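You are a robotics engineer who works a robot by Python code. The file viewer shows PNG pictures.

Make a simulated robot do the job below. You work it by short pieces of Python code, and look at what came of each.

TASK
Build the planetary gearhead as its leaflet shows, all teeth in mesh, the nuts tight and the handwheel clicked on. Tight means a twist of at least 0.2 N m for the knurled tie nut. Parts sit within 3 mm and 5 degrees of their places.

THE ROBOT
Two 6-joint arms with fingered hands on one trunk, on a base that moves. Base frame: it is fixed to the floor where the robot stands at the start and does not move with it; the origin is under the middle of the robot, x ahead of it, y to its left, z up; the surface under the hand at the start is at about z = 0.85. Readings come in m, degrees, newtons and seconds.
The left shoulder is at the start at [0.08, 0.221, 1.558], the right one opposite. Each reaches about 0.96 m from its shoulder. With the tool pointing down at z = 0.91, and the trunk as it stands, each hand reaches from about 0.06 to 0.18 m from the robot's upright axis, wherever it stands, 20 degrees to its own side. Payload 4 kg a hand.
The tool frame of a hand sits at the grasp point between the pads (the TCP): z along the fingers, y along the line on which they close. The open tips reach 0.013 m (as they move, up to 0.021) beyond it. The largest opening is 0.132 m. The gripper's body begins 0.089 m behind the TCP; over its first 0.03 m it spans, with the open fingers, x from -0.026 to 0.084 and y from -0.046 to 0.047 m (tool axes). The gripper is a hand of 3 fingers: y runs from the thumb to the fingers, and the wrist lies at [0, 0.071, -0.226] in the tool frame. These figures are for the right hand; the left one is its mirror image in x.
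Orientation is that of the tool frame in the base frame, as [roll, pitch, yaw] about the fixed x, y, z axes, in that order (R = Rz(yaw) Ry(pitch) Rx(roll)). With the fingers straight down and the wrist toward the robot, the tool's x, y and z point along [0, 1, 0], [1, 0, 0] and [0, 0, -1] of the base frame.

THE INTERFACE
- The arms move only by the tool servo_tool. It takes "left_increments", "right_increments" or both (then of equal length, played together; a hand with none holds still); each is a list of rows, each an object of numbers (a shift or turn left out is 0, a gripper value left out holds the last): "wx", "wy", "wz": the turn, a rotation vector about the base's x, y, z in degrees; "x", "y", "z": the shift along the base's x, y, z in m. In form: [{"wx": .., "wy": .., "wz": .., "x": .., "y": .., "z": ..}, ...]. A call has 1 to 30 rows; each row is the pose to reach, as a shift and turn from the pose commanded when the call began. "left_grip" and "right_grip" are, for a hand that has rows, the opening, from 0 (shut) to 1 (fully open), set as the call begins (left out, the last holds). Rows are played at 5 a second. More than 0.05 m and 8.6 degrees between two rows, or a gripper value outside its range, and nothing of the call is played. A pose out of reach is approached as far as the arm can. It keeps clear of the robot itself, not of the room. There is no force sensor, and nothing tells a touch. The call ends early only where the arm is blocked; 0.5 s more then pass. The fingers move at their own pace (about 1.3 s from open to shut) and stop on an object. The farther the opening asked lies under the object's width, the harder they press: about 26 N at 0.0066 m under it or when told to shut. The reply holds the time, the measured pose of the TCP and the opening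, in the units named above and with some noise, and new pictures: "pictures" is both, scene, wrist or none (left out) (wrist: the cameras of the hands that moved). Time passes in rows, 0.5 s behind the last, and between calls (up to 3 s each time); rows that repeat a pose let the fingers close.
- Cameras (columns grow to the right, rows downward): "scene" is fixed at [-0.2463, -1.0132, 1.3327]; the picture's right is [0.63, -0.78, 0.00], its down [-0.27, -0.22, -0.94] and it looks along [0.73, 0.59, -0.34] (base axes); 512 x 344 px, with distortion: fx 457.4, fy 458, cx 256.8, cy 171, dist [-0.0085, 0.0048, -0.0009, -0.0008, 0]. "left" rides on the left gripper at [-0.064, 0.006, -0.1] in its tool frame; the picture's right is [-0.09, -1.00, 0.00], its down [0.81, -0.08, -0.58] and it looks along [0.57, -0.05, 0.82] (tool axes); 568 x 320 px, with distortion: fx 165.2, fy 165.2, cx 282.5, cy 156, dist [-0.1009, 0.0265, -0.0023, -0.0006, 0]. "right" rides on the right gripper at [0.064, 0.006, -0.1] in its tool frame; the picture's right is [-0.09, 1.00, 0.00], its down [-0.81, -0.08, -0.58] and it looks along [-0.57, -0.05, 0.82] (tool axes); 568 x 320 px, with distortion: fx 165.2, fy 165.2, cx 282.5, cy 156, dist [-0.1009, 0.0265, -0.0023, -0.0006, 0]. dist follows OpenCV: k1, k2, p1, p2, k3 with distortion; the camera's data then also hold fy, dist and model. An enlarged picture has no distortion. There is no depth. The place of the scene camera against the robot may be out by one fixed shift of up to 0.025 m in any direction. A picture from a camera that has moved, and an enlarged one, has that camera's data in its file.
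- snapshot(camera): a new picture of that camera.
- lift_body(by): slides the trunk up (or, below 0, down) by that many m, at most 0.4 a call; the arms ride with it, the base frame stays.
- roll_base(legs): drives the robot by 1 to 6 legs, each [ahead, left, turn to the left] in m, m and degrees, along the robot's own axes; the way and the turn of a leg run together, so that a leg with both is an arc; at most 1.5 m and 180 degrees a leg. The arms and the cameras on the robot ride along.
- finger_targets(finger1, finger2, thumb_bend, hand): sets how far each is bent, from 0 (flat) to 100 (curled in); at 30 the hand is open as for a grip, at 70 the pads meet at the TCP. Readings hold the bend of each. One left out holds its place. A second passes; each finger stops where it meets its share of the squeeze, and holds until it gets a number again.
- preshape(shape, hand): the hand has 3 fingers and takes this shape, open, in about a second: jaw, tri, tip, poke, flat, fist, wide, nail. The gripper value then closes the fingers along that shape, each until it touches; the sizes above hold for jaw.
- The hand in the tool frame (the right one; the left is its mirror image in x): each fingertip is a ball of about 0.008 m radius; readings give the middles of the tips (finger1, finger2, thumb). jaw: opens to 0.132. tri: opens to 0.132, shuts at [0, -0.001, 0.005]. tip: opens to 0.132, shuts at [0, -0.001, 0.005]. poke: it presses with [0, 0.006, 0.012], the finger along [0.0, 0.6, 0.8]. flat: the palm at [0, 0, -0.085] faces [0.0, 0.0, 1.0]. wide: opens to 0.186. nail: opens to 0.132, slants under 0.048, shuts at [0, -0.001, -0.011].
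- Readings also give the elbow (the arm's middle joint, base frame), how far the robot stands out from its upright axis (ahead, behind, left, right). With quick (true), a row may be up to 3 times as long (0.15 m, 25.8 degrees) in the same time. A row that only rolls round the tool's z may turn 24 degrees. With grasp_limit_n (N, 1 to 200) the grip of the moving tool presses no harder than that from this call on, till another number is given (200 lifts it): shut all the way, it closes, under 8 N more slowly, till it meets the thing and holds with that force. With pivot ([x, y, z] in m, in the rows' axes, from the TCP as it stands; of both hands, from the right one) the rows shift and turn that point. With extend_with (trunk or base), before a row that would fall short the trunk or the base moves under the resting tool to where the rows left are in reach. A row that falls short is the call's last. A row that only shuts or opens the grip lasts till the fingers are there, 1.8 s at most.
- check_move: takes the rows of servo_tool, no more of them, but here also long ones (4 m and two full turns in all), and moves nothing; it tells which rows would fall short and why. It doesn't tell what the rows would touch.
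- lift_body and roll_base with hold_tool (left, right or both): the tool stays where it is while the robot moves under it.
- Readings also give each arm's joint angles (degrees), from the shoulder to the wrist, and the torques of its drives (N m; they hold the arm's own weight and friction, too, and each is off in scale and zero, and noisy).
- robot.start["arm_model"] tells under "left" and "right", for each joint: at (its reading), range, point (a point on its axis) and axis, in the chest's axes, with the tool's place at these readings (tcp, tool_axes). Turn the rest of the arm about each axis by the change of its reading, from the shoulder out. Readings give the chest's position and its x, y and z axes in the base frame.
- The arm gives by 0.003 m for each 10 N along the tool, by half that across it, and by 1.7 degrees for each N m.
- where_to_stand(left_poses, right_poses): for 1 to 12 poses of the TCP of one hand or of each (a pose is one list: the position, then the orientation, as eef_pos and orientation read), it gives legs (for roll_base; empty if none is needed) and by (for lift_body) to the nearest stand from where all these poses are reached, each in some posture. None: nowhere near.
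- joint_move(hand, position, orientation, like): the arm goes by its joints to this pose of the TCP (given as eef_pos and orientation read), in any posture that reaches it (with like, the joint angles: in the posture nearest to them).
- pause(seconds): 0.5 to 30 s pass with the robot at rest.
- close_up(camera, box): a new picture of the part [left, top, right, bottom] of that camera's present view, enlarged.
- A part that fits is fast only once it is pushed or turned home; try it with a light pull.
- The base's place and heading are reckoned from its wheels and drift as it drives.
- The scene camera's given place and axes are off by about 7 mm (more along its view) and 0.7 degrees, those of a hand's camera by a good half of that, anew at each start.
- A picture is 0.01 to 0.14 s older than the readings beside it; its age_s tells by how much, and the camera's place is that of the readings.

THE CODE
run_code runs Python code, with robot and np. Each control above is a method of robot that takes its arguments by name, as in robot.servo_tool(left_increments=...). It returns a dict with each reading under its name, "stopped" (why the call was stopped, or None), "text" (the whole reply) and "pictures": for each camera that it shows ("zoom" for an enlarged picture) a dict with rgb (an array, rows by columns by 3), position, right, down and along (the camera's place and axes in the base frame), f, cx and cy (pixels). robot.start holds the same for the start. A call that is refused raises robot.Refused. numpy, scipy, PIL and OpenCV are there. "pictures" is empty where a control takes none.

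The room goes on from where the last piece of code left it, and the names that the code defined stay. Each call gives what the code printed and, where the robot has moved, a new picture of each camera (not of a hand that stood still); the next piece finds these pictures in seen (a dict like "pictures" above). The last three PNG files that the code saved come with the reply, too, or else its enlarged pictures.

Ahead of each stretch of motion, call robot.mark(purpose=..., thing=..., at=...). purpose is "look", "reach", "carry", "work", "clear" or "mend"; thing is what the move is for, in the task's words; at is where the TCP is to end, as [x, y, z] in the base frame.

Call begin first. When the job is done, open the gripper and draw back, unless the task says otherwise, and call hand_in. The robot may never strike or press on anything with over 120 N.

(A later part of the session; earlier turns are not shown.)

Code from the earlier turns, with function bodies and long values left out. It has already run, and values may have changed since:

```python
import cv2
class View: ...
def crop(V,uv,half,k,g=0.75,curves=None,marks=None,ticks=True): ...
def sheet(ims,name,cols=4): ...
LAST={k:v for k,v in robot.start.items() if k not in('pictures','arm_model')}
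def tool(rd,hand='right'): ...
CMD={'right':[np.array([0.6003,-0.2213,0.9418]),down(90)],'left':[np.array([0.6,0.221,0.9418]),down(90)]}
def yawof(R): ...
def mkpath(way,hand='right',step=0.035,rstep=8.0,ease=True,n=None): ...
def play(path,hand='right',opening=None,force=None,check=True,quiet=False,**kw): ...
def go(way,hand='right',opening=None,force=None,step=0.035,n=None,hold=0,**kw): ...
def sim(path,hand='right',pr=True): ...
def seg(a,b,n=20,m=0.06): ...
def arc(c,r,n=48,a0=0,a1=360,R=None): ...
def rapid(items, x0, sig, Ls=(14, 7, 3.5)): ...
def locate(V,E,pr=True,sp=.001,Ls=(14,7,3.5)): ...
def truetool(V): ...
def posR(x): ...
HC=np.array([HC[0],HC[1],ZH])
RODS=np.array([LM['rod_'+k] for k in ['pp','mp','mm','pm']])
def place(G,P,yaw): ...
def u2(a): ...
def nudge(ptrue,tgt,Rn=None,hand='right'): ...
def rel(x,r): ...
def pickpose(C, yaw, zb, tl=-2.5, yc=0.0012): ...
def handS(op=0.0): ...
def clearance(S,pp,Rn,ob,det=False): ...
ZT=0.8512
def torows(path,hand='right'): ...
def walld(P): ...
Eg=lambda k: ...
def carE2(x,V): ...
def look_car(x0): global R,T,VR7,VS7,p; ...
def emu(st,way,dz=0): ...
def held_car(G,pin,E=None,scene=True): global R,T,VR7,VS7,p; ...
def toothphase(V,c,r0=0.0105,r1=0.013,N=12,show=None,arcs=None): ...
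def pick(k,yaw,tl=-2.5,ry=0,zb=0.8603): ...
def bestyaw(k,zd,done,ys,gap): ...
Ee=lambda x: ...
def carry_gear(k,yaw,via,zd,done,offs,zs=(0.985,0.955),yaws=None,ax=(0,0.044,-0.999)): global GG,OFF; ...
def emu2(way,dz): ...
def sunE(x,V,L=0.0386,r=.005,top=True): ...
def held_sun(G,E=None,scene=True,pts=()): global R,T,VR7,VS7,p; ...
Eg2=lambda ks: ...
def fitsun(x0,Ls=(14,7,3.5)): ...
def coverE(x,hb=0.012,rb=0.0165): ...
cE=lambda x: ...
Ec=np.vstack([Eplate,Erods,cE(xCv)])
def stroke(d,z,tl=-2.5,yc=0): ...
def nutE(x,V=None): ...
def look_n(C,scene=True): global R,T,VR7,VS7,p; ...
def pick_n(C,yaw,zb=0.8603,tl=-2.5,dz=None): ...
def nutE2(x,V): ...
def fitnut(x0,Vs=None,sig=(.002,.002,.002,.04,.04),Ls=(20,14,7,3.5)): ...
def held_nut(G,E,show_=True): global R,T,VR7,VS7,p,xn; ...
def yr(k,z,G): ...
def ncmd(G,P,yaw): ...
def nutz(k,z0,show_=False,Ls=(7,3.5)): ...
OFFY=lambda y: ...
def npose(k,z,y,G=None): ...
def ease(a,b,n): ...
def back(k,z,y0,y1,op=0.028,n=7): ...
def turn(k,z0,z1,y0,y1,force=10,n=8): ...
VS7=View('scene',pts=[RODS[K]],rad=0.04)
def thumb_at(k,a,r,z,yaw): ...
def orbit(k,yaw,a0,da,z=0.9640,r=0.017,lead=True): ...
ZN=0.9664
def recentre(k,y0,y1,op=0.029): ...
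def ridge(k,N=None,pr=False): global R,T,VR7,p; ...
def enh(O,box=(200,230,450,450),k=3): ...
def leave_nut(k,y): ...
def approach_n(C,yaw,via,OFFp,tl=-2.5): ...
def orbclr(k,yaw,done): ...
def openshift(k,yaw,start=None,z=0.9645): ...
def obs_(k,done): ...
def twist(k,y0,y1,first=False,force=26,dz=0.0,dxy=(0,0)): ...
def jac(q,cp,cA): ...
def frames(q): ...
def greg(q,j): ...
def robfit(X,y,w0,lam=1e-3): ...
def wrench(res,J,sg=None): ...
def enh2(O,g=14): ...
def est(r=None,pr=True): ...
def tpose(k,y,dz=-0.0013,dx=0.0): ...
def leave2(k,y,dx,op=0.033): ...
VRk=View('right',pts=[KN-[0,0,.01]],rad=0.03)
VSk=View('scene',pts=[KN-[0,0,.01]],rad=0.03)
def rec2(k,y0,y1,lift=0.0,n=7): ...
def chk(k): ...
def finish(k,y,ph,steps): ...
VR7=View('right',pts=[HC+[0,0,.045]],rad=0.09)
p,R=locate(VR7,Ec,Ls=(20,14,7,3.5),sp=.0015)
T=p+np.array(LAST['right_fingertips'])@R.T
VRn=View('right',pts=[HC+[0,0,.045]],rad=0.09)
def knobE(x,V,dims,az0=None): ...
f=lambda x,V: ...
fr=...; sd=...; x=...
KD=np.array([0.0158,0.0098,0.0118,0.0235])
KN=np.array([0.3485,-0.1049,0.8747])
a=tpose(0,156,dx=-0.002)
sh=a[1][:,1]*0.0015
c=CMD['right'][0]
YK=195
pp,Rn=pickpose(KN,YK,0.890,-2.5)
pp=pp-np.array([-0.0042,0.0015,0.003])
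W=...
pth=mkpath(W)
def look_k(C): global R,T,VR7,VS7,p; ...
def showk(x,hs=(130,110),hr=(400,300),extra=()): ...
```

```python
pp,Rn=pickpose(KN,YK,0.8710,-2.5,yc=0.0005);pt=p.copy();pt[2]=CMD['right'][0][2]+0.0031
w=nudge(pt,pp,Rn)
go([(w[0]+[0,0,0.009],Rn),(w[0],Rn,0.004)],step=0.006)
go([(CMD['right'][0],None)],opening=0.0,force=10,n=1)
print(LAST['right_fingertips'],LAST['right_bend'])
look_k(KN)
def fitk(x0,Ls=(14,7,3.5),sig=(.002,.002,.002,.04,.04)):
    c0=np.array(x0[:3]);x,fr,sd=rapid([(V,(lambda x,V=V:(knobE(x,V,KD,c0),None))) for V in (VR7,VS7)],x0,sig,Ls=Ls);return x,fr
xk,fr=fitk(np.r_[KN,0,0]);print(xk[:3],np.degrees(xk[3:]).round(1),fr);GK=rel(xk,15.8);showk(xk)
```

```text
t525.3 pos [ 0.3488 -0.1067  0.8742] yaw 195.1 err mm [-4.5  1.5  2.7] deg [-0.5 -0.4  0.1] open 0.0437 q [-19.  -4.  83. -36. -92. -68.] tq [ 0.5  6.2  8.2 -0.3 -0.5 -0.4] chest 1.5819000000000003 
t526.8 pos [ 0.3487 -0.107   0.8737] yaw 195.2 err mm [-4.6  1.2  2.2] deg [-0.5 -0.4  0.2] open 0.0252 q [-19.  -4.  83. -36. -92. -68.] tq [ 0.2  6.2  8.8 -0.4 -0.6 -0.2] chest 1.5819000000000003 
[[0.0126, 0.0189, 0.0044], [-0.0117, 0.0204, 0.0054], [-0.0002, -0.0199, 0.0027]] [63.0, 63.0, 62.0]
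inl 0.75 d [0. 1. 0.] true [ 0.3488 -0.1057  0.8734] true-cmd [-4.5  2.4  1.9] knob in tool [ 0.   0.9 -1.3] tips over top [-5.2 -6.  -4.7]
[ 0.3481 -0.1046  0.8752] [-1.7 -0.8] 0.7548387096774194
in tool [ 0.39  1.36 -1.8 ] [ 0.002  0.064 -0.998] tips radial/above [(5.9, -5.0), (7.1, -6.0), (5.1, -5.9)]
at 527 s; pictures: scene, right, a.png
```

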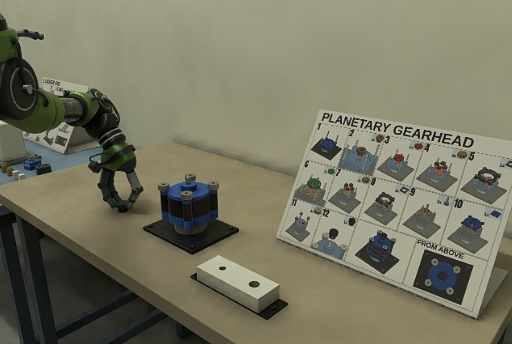

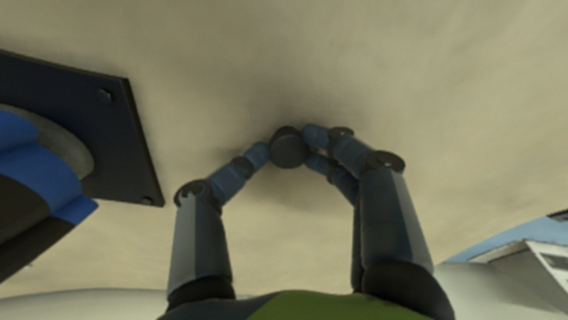

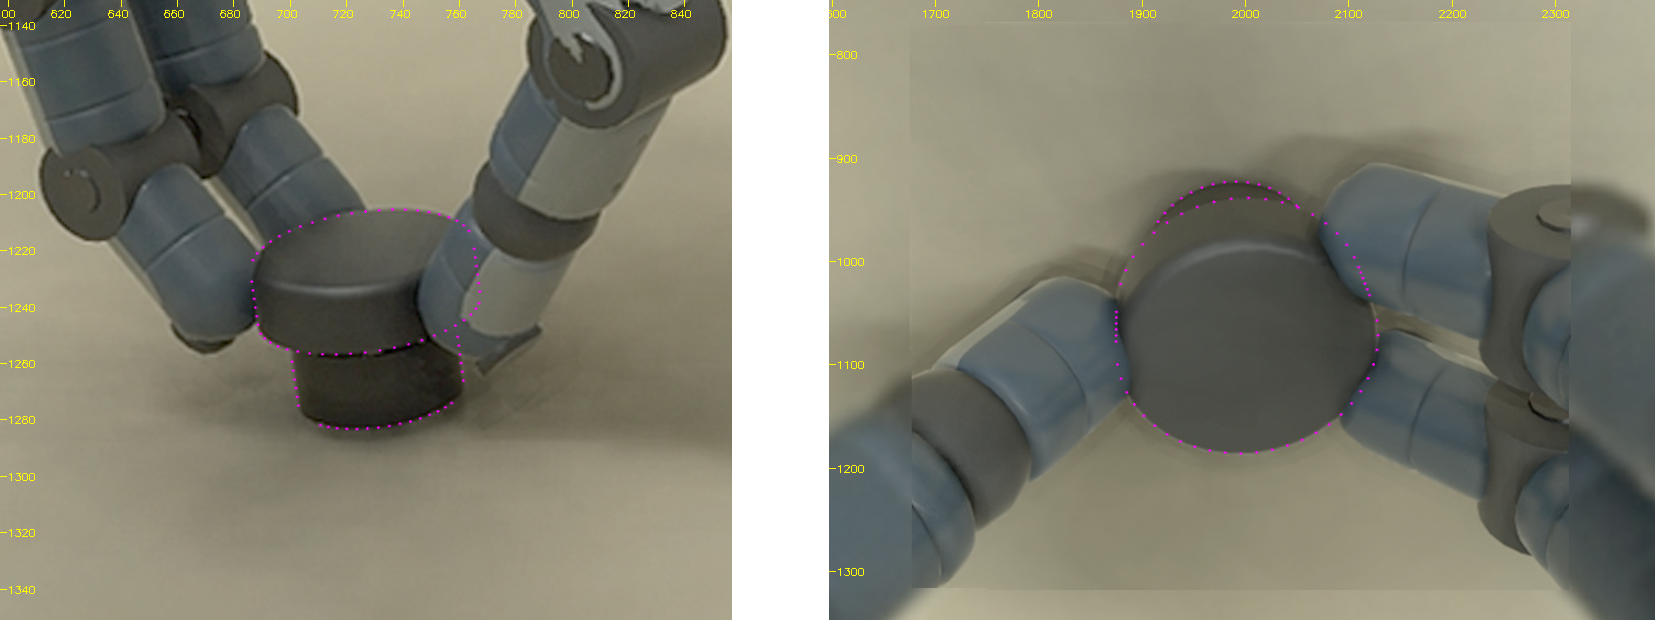

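```python
VSs=View('scene',pts=[np.r_[HC[:2],0.975]],rad=0.03)
def shaftE(x,V):
    c=np.array(x[:3]);t=V.pose()[1]-c;d=np.hypot(*t[:2]);az=np.degrees(np.arctan2(t[1],t[0]));E=[]
    for s in (1,-1): e=np.r_[u2(az+s*np.degrees(np.arccos(x[3]/d))),0]*x[3];E.append(seg(c+e-[0,0,.002],c+e-[0,0,.015],14))
    E.append(arc(c,x[4],16,az+115,az+245));return np.vstack(E)
xs,fr,sd=rapid([(V,lambda x,V=V:(shaftE(x,V),None)) for V in (VSs,VRn)],np.r_[HC[:2],0.9826,0.005,0.0038],[.001,.001,.001,.0004,.0005],Ls=(10,7,3.5));print(xs,fr,(xs[:2]-HC[:2])*1e3)
sheet([crop(V,V.proj(xs[:3]-[0,0,.008])[0],h,620/2/h[1],g=.7,curves=[shaftE(xs,V)[:,:3],arc(np.r_[HC[:2],.9664],.0178)[:,:3]]) for V,h in ((VSs,(60,60)),(VRn,(260,260)))],'a.png')
```

```text
[ 0.383  -0.315   0.9829  0.005   0.0039] 0.875 [-0.0828 -0.2001]
at 527 s; pictures: a.png
```

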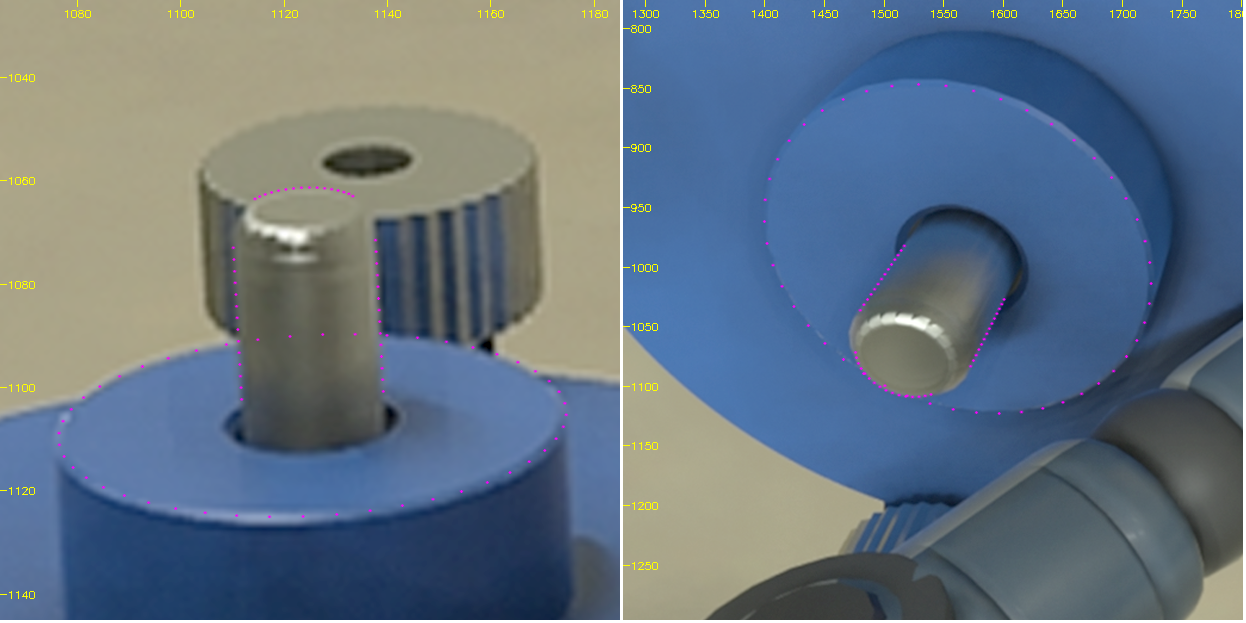

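```python
SH=np.array([0.3830,-0.3150,0.9827]);HK=KD[3]
pp,Rn=place(GK,SH+[0,0,HK+0.0045],YK);pp=pp-np.array([-0.0045,0.0013,0.0035]);c=CMD['right'][0]
W=[(c+[0,0,.012],None,0.012),(c+[0.003,-0.015,.06],None,.04),(np.array([0.367,-0.195,0.995]),Rn,0.045),(pp+[-0.003,0.02,0.014],Rn,0.035),(pp+[0,0,0.005],Rn,0.012),(pp,Rn,0.005)]
pth=mkpath(W);Q=sim(pth)
robot.mark(purpose='carry',thing='handwheel',at=[float(SH[0]),float(SH[1]),0.993])
play(pth)
def held_k(G,show_=True):
    global VR7,VS7,p,R,T,xk
    p0,R0=tool(LAST,'right');c=p0+R0@G[0]
    VR7=View('right',pts=[HC+[0,0,.045]],rad=0.09);VR7.addpts([c],0.03);VS7=View('scene',pts=[c-[0,0,.012]],rad=0.045)
    En=np.vstack([Ec]+[nutE(np.r_[RODS[k][:2],ZN,0,0]) for k in range(4)])
    p,R=locate(VR7,En,Ls=(20,14,7,3.5),sp=.0015);T=p+np.array(LAST['right_fingertips'])@R.T;a=R@G[1]
    xk,fr=fitk(np.r_[p+R@G[0],-a[1],a[0]]);b=xk[:3]-posR(xk)[:,2]*HK
    print('knob top',xk[:3],np.degrees(xk[3:]).round(1),round(fr,2),'| foot-shaft',((b-SH)*1e3).round(2),'gap over boss %.2f'%((b[2]-0.9664)*1e3));G=rel(xk,15.8)
    if show_: showk(xk,hs=(110,85),hr=(420,330),extra=[arc(np.r_[HC[:2],.9664],.0178)])
    return G
GK=held_k(GK);est()
```

```text
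n 12 min [ -18.   -9.   83.  -37. -100. -113.    0.] max [ 19.2  -3.1 112.2 -34.  -88.5 -69.9   0. ]
t529.8 pos [ 0.3852 -0.3168  1.0083] yaw 195.1 err mm [-3.   0.6  3. ] deg [-0.5 -0.2  0.1] open 0.0246 q [  19.   -9.  111.  -35.  -88. -112.] tq [-0.7  5.   9.5 -0.4 -0.2 -0.2] chest 1.5819000000000003 
locate inl 0.39 d [-0.06 -0.01  0.12] [-0.54 -0.12  0.18] true [ 0.3842 -0.3162  1.0082] yaw 195.14 true-cmd [-3.99  1.22  2.88]
knob top [ 0.3836 -0.3153  1.0103] [-0.2  0.4] 0.75 | foot-shaft [ 0.4  -0.33  4.06] gap over boss 20.36
in tool [ 0.36  1.16 -2.  ] [-0.008  0.053 -0.999] tips radial/above [(6.0, -5.5), (7.2, -6.3), (5.0, -5.8)]
   res [-1.13 -0.44 -0.88  0.07  0.08  0.01] F tool [-0.6  0.1  2. ] T -0.05 tips [[12.6, 18.9, 4.4], [-11.7, 20.4, 5.4], [-0.2, -19.9, 2.7]] [63.0, 63.0, 62.0]
at 530 s; pictures: scene, right, a.png
```

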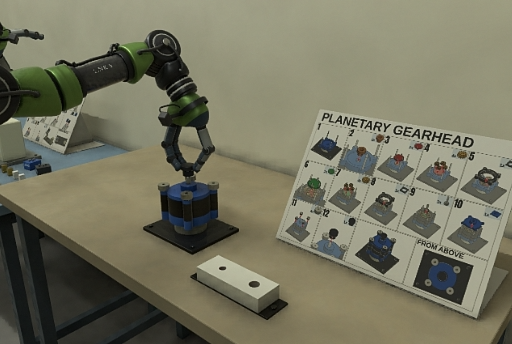

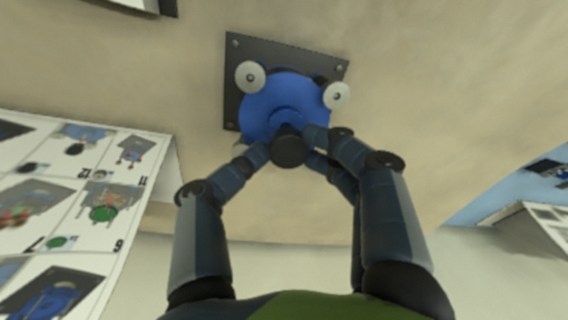

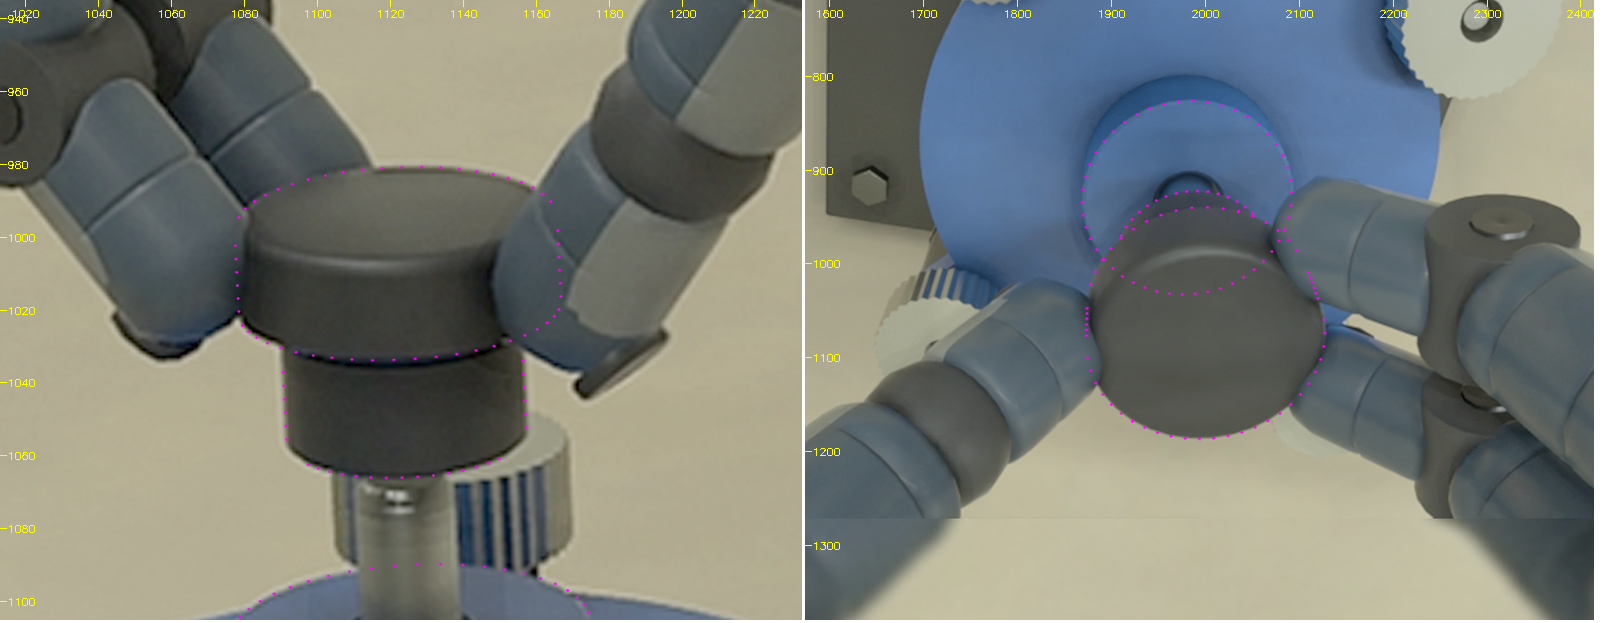

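```python
a=ncmd(GK,SH+[0,0,HK+0.0015],YK);b=ncmd(GK,SH+[0,0,HK-0.0075],YK);KB=(b[0].copy(),b[1].copy())
play([a,(a[0]*.78+b[0]*.22,a[1]),(a[0]*.52+b[0]*.48,a[1]),(a[0]*.24+b[0]*.76,a[1]),b])
GK=held_k(GK);est()
```

```text
t531.2 pos [ 0.3845 -0.3154  0.9979] yaw 195.2 err mm [-3.1  1.8  4.1] deg [-0.3 -0.1  0.3] open 0.0235 q [  19.  -10.  110.  -34.  -86. -111.] tq [ 0.7  4.  10.2 -0.4 -0.2 -0.2] chest 1.5819000000000003 
locate inl 0.40 d [ 0.03 -0.02  0.08] [0.16 1.41 0.98] true [ 0.383  -0.3154  0.9969] yaw 195.14 true-cmd [-4.62  1.75  3.09]
knob top [ 0.3826 -0.3149  0.9986] [1.7 0.1] 0.72 | foot-shaft [-0.48  0.78 -7.63] gap over boss 8.67
in tool [ 0.29  0.65 -1.68] [-0.001  0.025 -1.   ] tips radial/above [(4.5, -5.6), (6.0, -5.7), (5.1, -6.7)]
   res [ 0.26 -1.35 -0.09  0.08  0.07 -0.02] F tool [ 0.1 -0.5  2.3] T -0.06 tips [[11.7, 17.3, 4.3], [-11.7, 18.7, 4.5], [0.3, -20.4, 4.5]] [64.0, 63.0, 63.0]
at 531 s; pictures: scene, right, a.png
```

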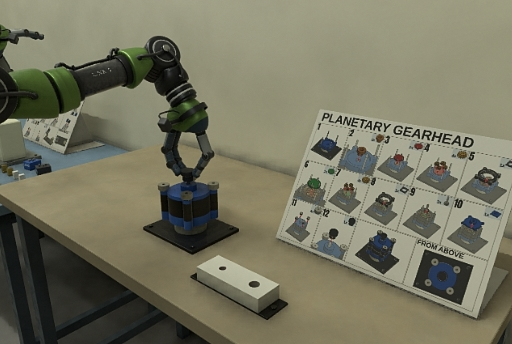

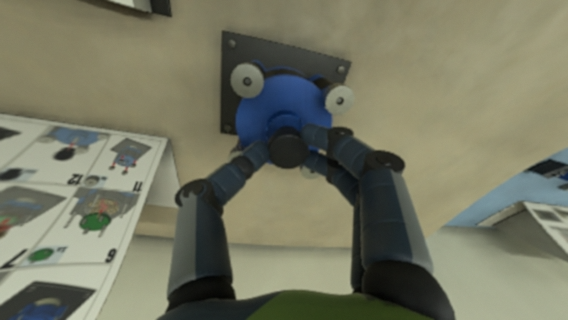

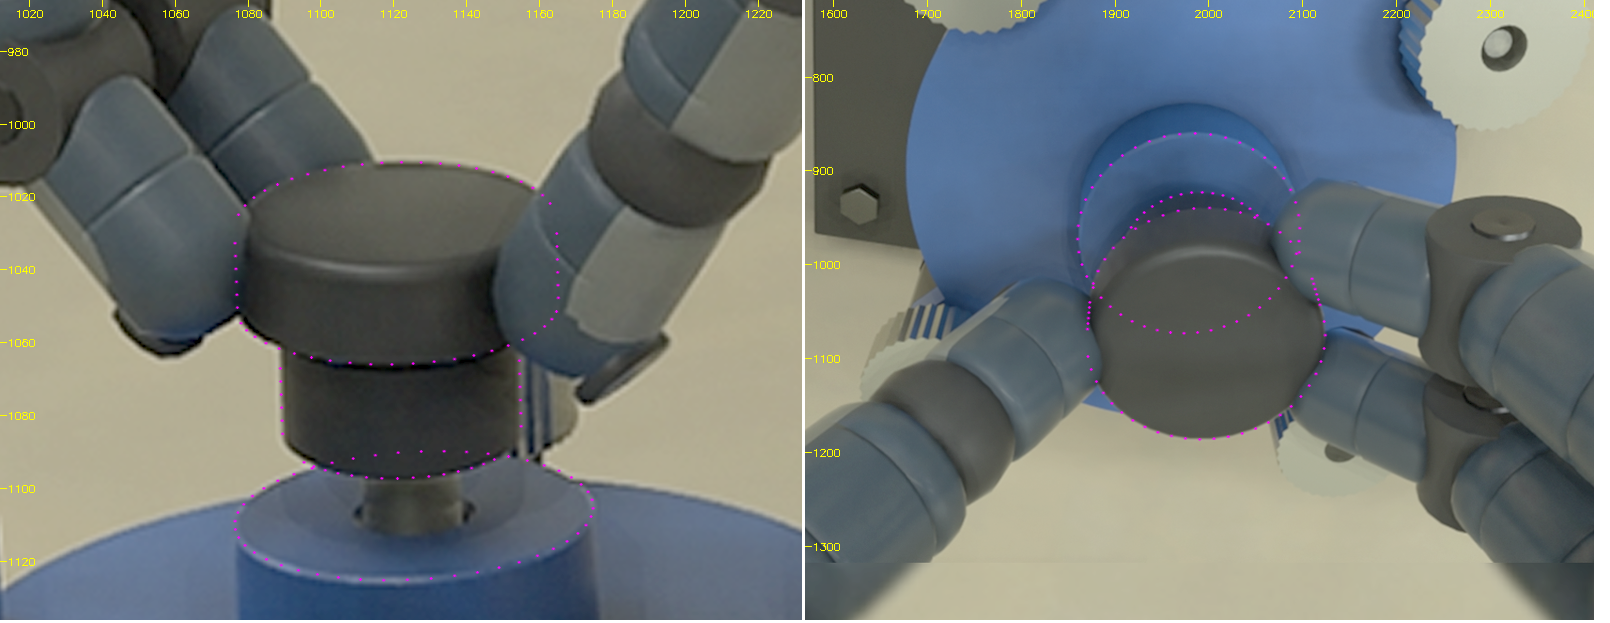

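```python
robot.mark(purpose='work',thing='handwheel',at=[float(SH[0]),float(SH[1]),0.991])
kp=lambda d:(KB[0]+[0,-0.0003,-d],KB[1])
play([kp(0),kp(0.002),kp(0.004),kp(0.006),kp(0.008)],opening=0.0,force=200)
GK=held_k(GK);est()
```

```text
t532.5 pos [ 0.3839 -0.3159  0.9939] yaw 195.2 err mm [-3.7  1.6  8.1] deg [-0.4 -0.2  0.3] open 0.0249 q [  19.   -9.  108.  -34.  -86. -111.] tq [ 0.2  3.6  4.4  0.3 -0.5 -0.1] chest 1.5810000000000002 
locate inl 0.40 d [-0.06  0.03  0.1 ] [ 0.1   0.4  -0.53] true [ 0.3835 -0.3159  0.9915] yaw 195.15 true-cmd [-4.15  1.5   5.76]
knob top [ 0.3828 -0.3147  0.9944] [ 0.3 -0.1] 0.65 | foot-shaft [ -0.18   0.45 -11.83] gap over boss 4.47
in tool [ 0.34  1.55 -2.77] [-0.004  0.049 -0.999] tips radial/above [(3.9, -6.3), (5.4, -6.4), (4.3, -7.0)]
   res [-0.23 -1.73 -5.91  0.74 -0.24  0.06] F tool [-1.  -0.3 11.1] T 0.06 tips [[11.7, 17.3, 4.3], [-11.7, 18.7, 4.5], [0.1, -18.9, 3.2]] [64.0, 63.0, 62.0]
at 533 s; pictures: scene, right, a.png
```

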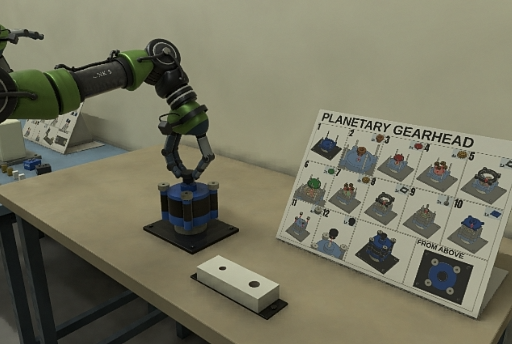

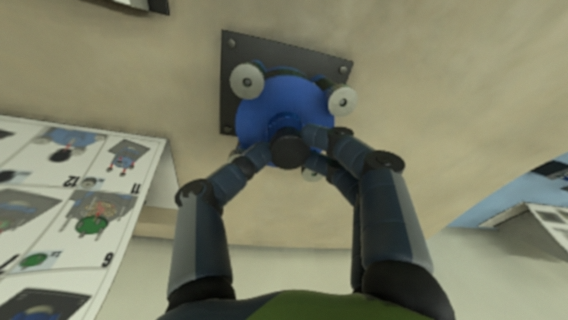

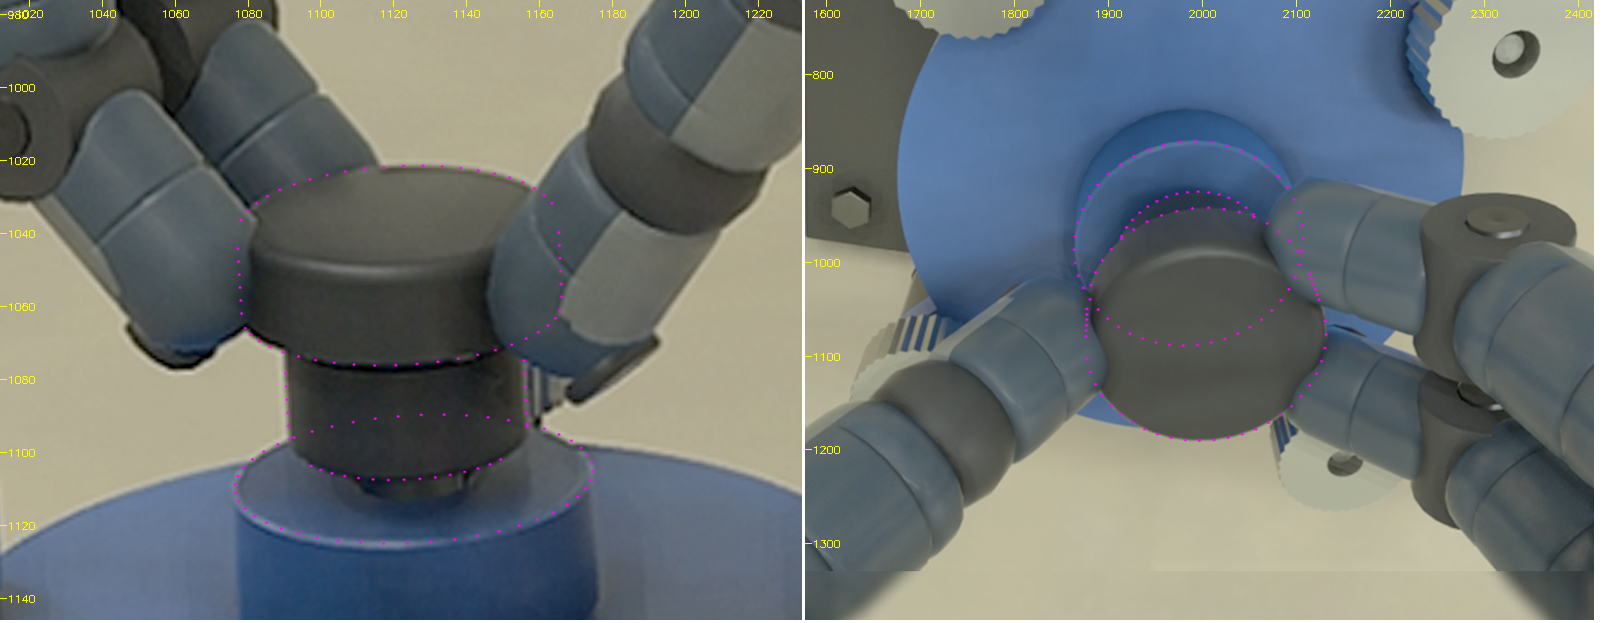

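```python
play([kp(0.0105),kp(0.013)])
GK=held_k(GK);est()
```

```text
t533.2 pos [ 0.3847 -0.3175  0.9921] yaw 195.2 err mm [-2.9 -0.  11.3] deg [-0.6 -0.4  0.3] open 0.0258 q [  19.   -9.  108.  -34.  -85. -110.] tq [ 0.2  2.   1.4  0.9 -0.4 -0.1] chest 1.5814000000000001 
locate inl 0.39 d [-0.09  0.03  0.17] [-1.44  0.83 -0.08] true [ 0.3837 -0.3158  0.9908] yaw 195.14 true-cmd [-3.95  1.64 10.05]
knob top [ 0.383  -0.3147  0.9943] [0.3 0.1] 0.63 | foot-shaft [ -0.03   0.42 -11.87] gap over boss 4.43
in tool [ 0.32  1.41 -3.46] [-0.01   0.047 -0.999] tips radial/above [(4.1, -6.3), (6.3, -6.1), (4.2, -7.6)]
   res [-0.27 -3.44 -8.96  1.34 -0.14  0.1 ] F tool [-2.2 -0.7 19. ] T -0.01 tips [[11.4, 17.7, 3.5], [-12.3, 19.2, 3.6], [0.1, -18.9, 3.2]] [64.0, 64.0, 62.0]
at 533 s; pictures: scene, a.png
```

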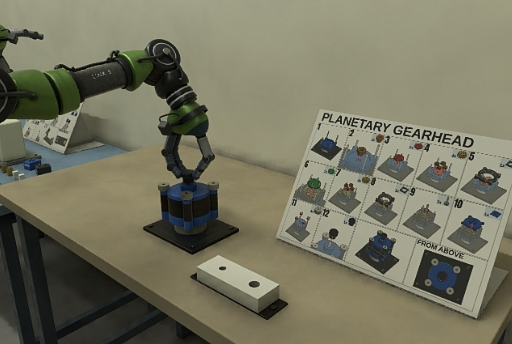

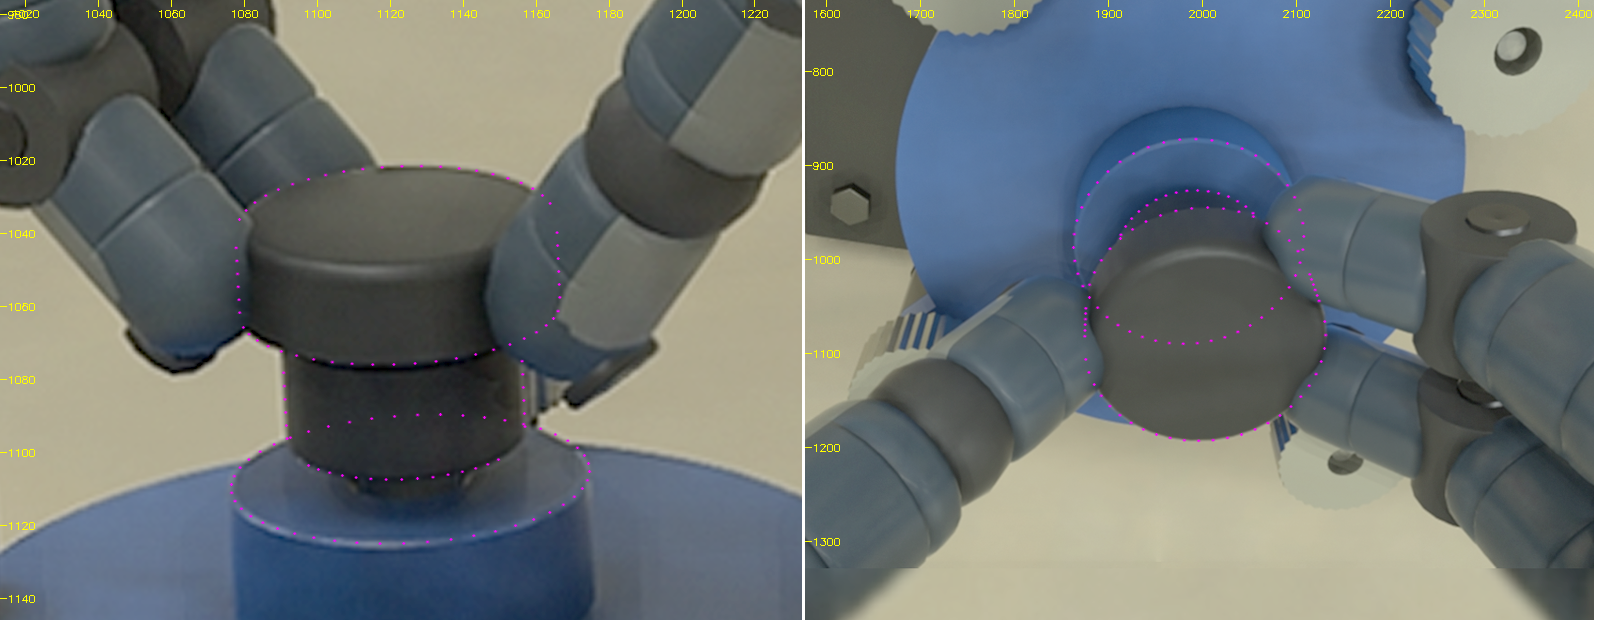

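```python
play([kp(0.009),kp(0.005),kp(0.003),kp(0.0015)])
GK=held_k(GK);est()
```

```text
t534.3 pos [ 0.3839 -0.3146  0.9938] yaw 195.1 err mm [-3.7  2.9  1.5] deg [-0.4 -0.1  0.2] open 0.0257 q [  19.  -10.  109.  -34.  -86. -111.] tq [ 0.7  5.8 11.7 -0.6 -0.5 -0.2] chest 1.5804000000000002 
locate inl 0.38 d [-0.03 -0.03  0.06] [ 0.17 -0.25  0.49] true [ 0.3835 -0.3155  0.9928] yaw 195.15 true-cmd [-4.16  1.93  0.52]
knob top [ 0.3829 -0.3145  0.9952] [ 0.3 -0.1] 0.68 | foot-shaft [ -0.02   0.6  -10.96] gap over boss 5.34
in tool [ 0.26  1.21 -2.4 ] [-0.001  0.05  -0.999] tips radial/above [(4.3, -5.1), (6.4, -5.1), (4.0, -6.6)]
   res [ 0.28  0.48  1.41 -0.12 -0.23 -0.01] F tool [ 1.   0.9 -3.8] T 0.09 tips [[11.4, 17.7, 3.5], [-12.3, 19.2, 3.6], [0.1, -18.9, 3.2]] [64.0, 64.0, 62.0]
at 534 s; pictures: scene, a.png
```

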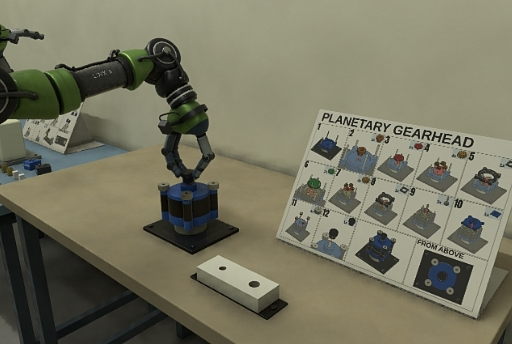

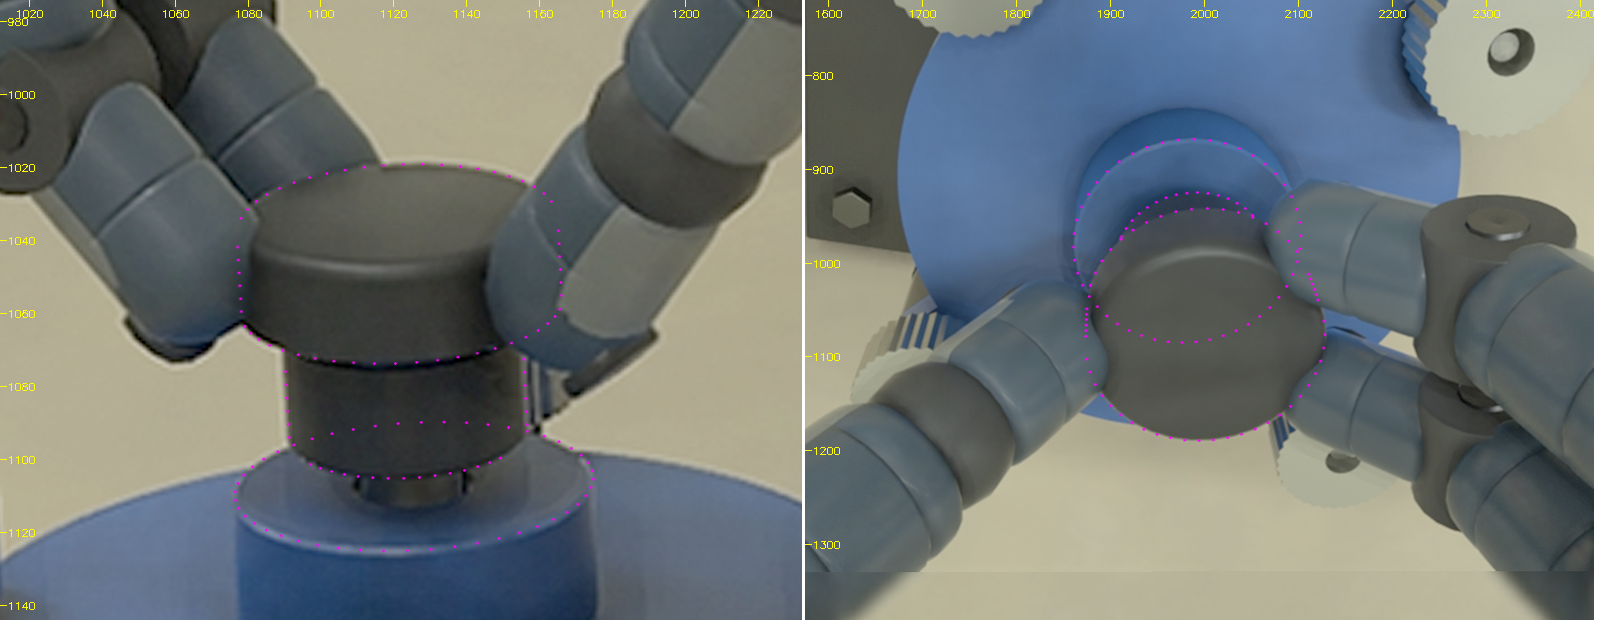

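```python
play([kp(-0.0005)])
GK=held_k(GK);est()
```

```text
t534.9 pos [ 0.384  -0.3147  0.9942] yaw 195.1 err mm [-3.6  2.8 -0.1] deg [-0.4 -0.   0.2] open 0.0257 q [  19.  -10.  109.  -34.  -86. -111.] tq [ 0.5  6.3 14.5 -1.1 -0.5 -0.4] chest 1.5821000000000003 
locate inl 0.38 d [-0.02 -0.04  0.05] [ 0.1  -0.25  0.55] true [ 0.3835 -0.3156  0.9932] yaw 195.13 true-cmd [-4.08  1.85 -1.05]
knob top [ 0.383  -0.3146  0.9953] [0.5 0.1] 0.68 | foot-shaft [  0.02   0.58 -10.92] gap over boss 5.38
in tool [ 0.22  1.19 -2.01] [-0.004  0.048 -0.999] tips radial/above [(4.5, -6.3), (6.0, -6.2), (4.0, -6.2)]
   res [ 0.06  1.    4.13 -0.64 -0.25 -0.18] F tool [ 2.4  1.1 -9.6] T -0.00 tips [[11.8, 17.6, 5.0], [-12.0, 18.9, 5.1], [0.1, -18.9, 3.2]] [64.0, 64.0, 62.0]
at 535 s; pictures: scene, a.png
```

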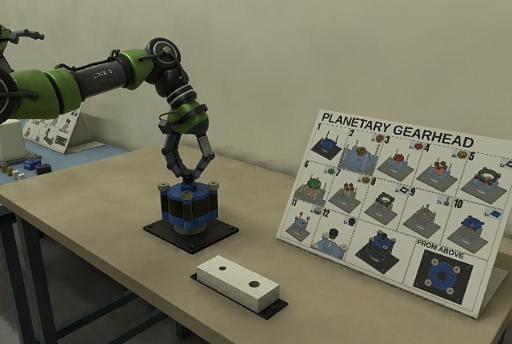

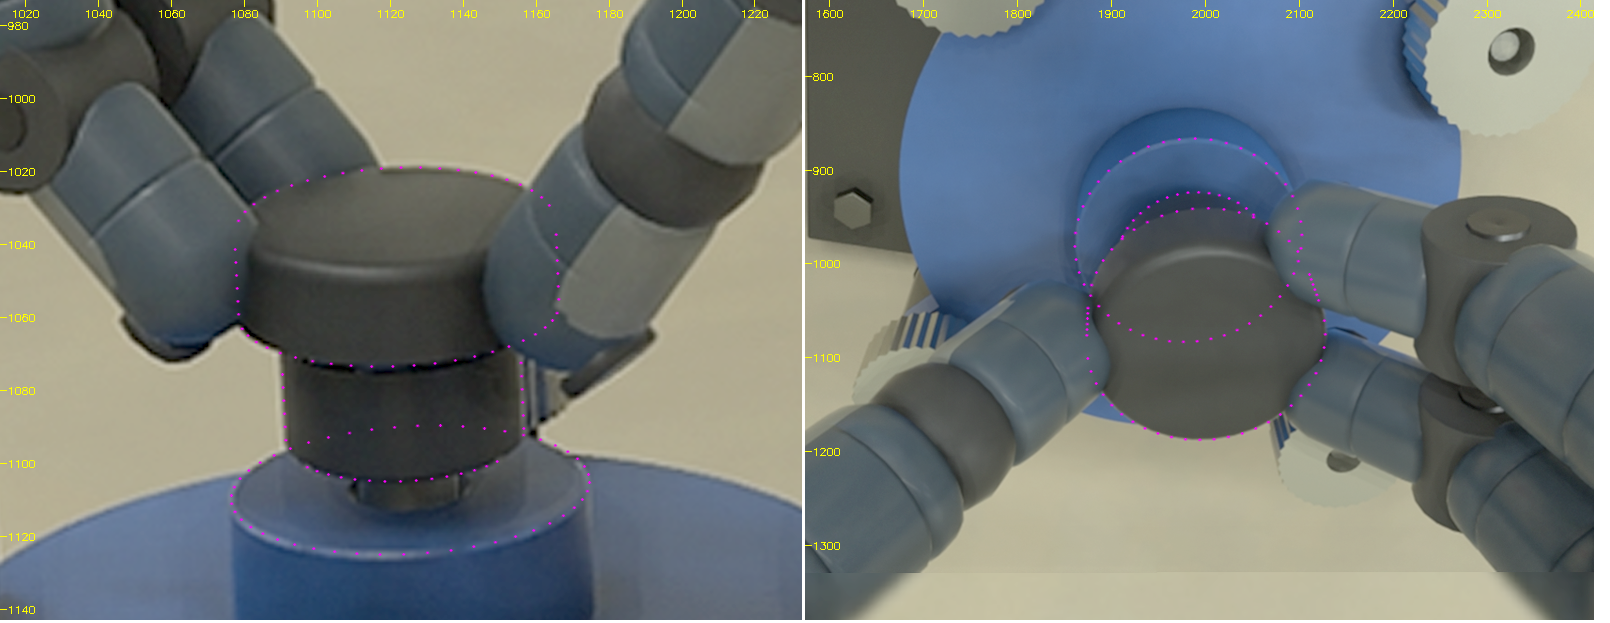

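```python
play([kp(0.003),kp(0.0058)])
robot.mark(purpose='clear',thing='handwheel',at=[0.31,-0.28,1.09])
c,Rc=CMD['right']
pth=[(c+[0,0,.0005],Rc)]+mkpath([(c+[0,0,.012],None,.01),(c+[-0.01,0.004,.055],None,.035),(np.array([0.315,-0.28,1.09]),190,.04)]);sim(pth)
play(pth,opening=0.132)
VS7=View('scene',pts=[HC+[0,0,.03]],rad=0.11);VR7=View('right',pts=[HC+[0,0,.045]],rad=0.09)
En=np.vstack([Ec]+[nutE(np.r_[RODS[k][:2],ZN,0,0]) for k in range(4)]);p,R=locate(VR7,En,Ls=(20,14,7,3.5),sp=.0015)
xk,fr=fitk(np.r_[SH[:2],0.9944,0,0]);print('knob',xk[:3],np.degrees(xk[3:]).round(1),fr,'off axis',((xk[:2]-HC[:2])*1e3).round(1))
for k in range(4):
    xn,fr=fitnut(np.r_[RODS[k][:2],ZN,0,0],Ls=(10,7,3.5));print('nut',k,((xn[:3]-np.r_[RODS[k][:2],ZN])*1e3).round(2),np.degrees(xn[3:]).round(1),round(fr,2))
sheet([crop(VS7,VS7.proj(np.r_[HC[:2],0.925])[0],(270,290),1.4,g=.7,ticks=False),crop(VR7,VR7.proj(np.r_[HC[:2],0.96])[0],(420,420),0.96,g=.7,ticks=False)],'a.png')
```

```text
t535.8 pos [ 0.3835 -0.3152  0.9932] yaw 195.3 err mm [-4.1  2.2  5.2] deg [-0.5 -0.2  0.4] open 0.0257 q [  19.  -10.  109.  -34.  -86. -111.] tq [ 0.2  6.   9.3 -0.4 -0.3 -0.2] chest 1.5814000000000001 
n 7 min [   9.  -16.  107.  -42. -106. -115.    0.] max [  19.4   -8.   130.7  -33.8  -85.9 -109.5    0. ]
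t539.3 pos [ 0.3117 -0.2787  1.0931] yaw 190.5 err mm [-3.3  1.3  3.1] deg [-0.2 -0.1  0.5] open 0.1317 q [   8.  -18.  132.  -42. -106. -109.] tq [ 0.9  3.2  8.8 -0.2 -0.4 -0.3] chest 1.5813000000000001 
locate inl 0.67 d [-0.05  0.07  0.11] [-0.77 -0.67  0.73] true [ 0.3107 -0.2786  1.0939] yaw 190.42 true-cmd [-4.32  1.41  3.86]
knob [ 0.383  -0.3146  0.9944] [ 0.1 -0.2] 0.8961038961038961 off axis [-0.1  0.2]
nut 0 [-0.7  -0.19  0.55] [-0.8 -1.1] 0.56
nut 1 [-0.15  0.03  0.02] [ 0.6 -0.4] 0.79
nut 2 [-0.07  0.17  0.03] [ 0.4 -0.9] 0.78
nut 3 [-0.19  0.01 -0.02] [ 0.1 -0.8] 0.94
at 539 s; pictures: scene, right, a.png
```

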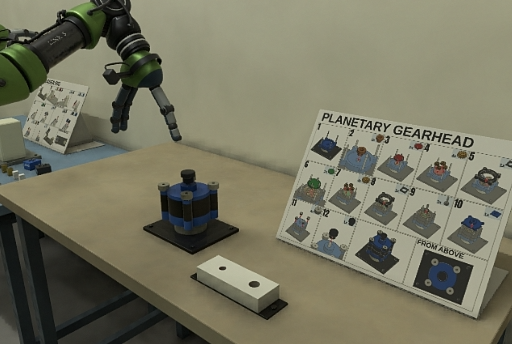

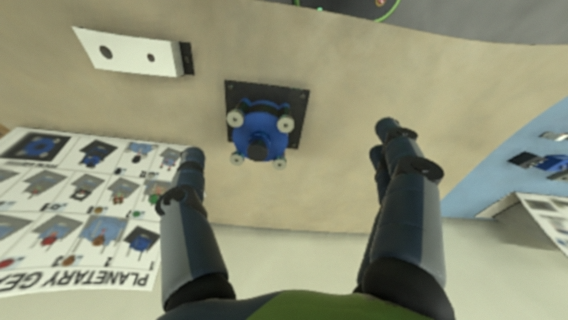

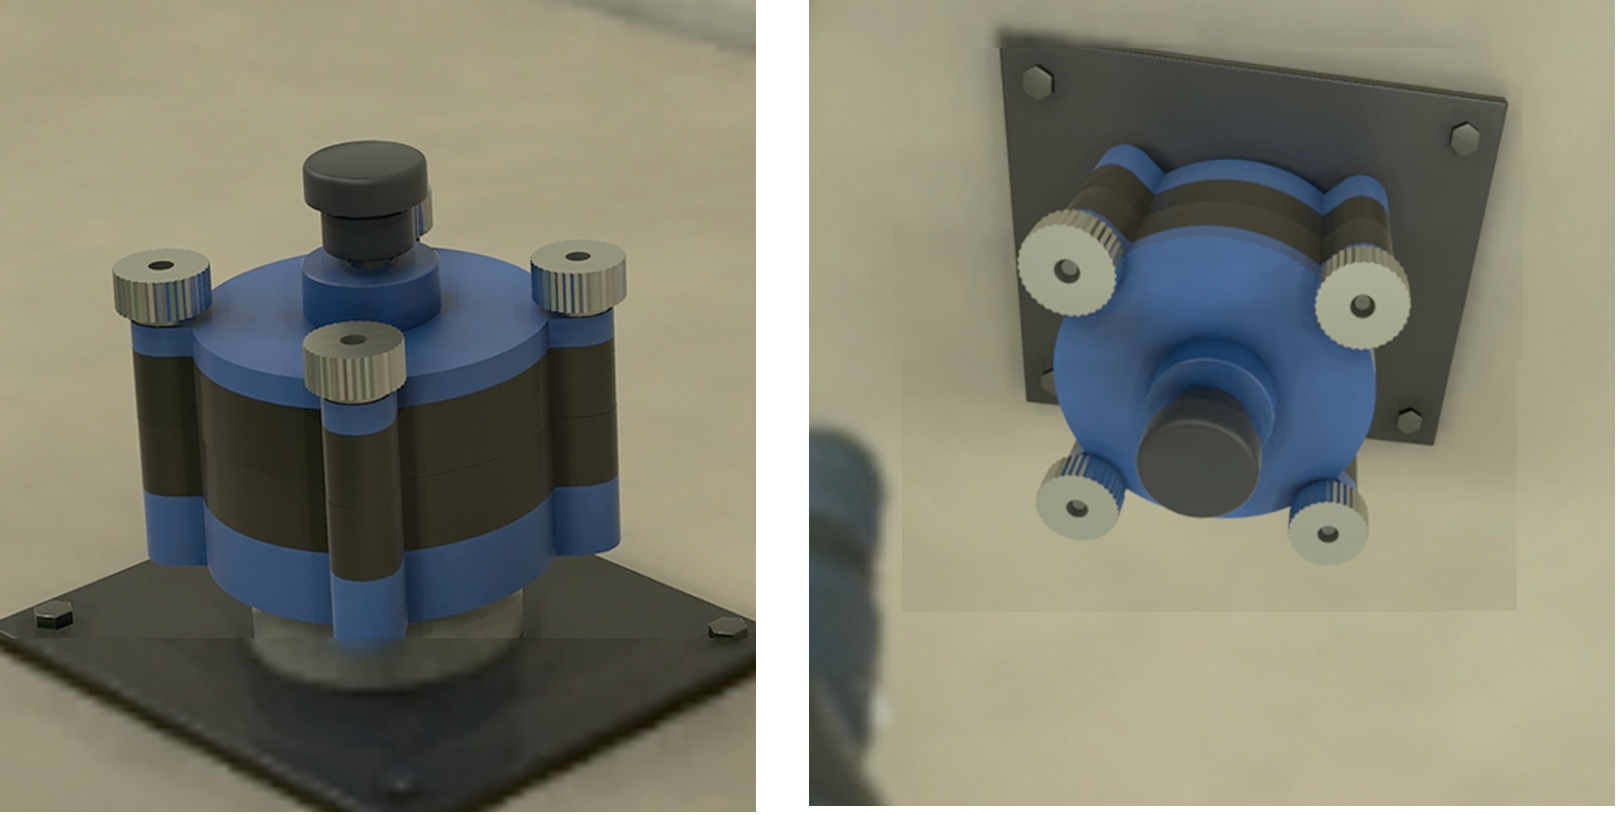

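```python
IM=[]
for k,was in ((0,5.8),(1,1.4),(2,6.5),(3,4.9)):
    print(k,'was',was,end=' ');ph,O=ridge(k,36);IM.append(O)
sheet(IM,'a.png')
S0=robot.start['pictures']['scene']['rgb'];S1=robot.snapshot(camera='scene')['pictures']['scene']['rgb']
sheet([cv2.resize(s,None,fx=1.8,fy=1.8,interpolation=cv2.INTER_CUBIC) for s in (S0,S1)],'b.png')
```

```text
0 was 5.8 knurl phase 7.4 of 10.0 amp 3.8 | hand yaw 190.4 tips r,z [(153.7, 121.6), (135.1, 122.2), (122.6, 122.9)]
1 was 1.4 knurl phase 4.2 of 10.0 amp 7.3 | hand yaw 190.4 tips r,z [(90.6, 121.6), (80.0, 122.3), (80.2, 123.0)]
2 was 6.5 knurl phase 9.7 of 10.0 amp 7.5 | hand yaw 190.4 tips r,z [(154.7, 121.6), (151.2, 122.2), (18.6, 123.0)]
3 was 4.9 knurl phase 9.4 of 10.0 amp 4.2 | hand yaw 190.4 tips r,z [(198.4, 121.6), (186.3, 122.2), (94.7, 122.9)]
at 539 s; pictures: a.png, b.png
```

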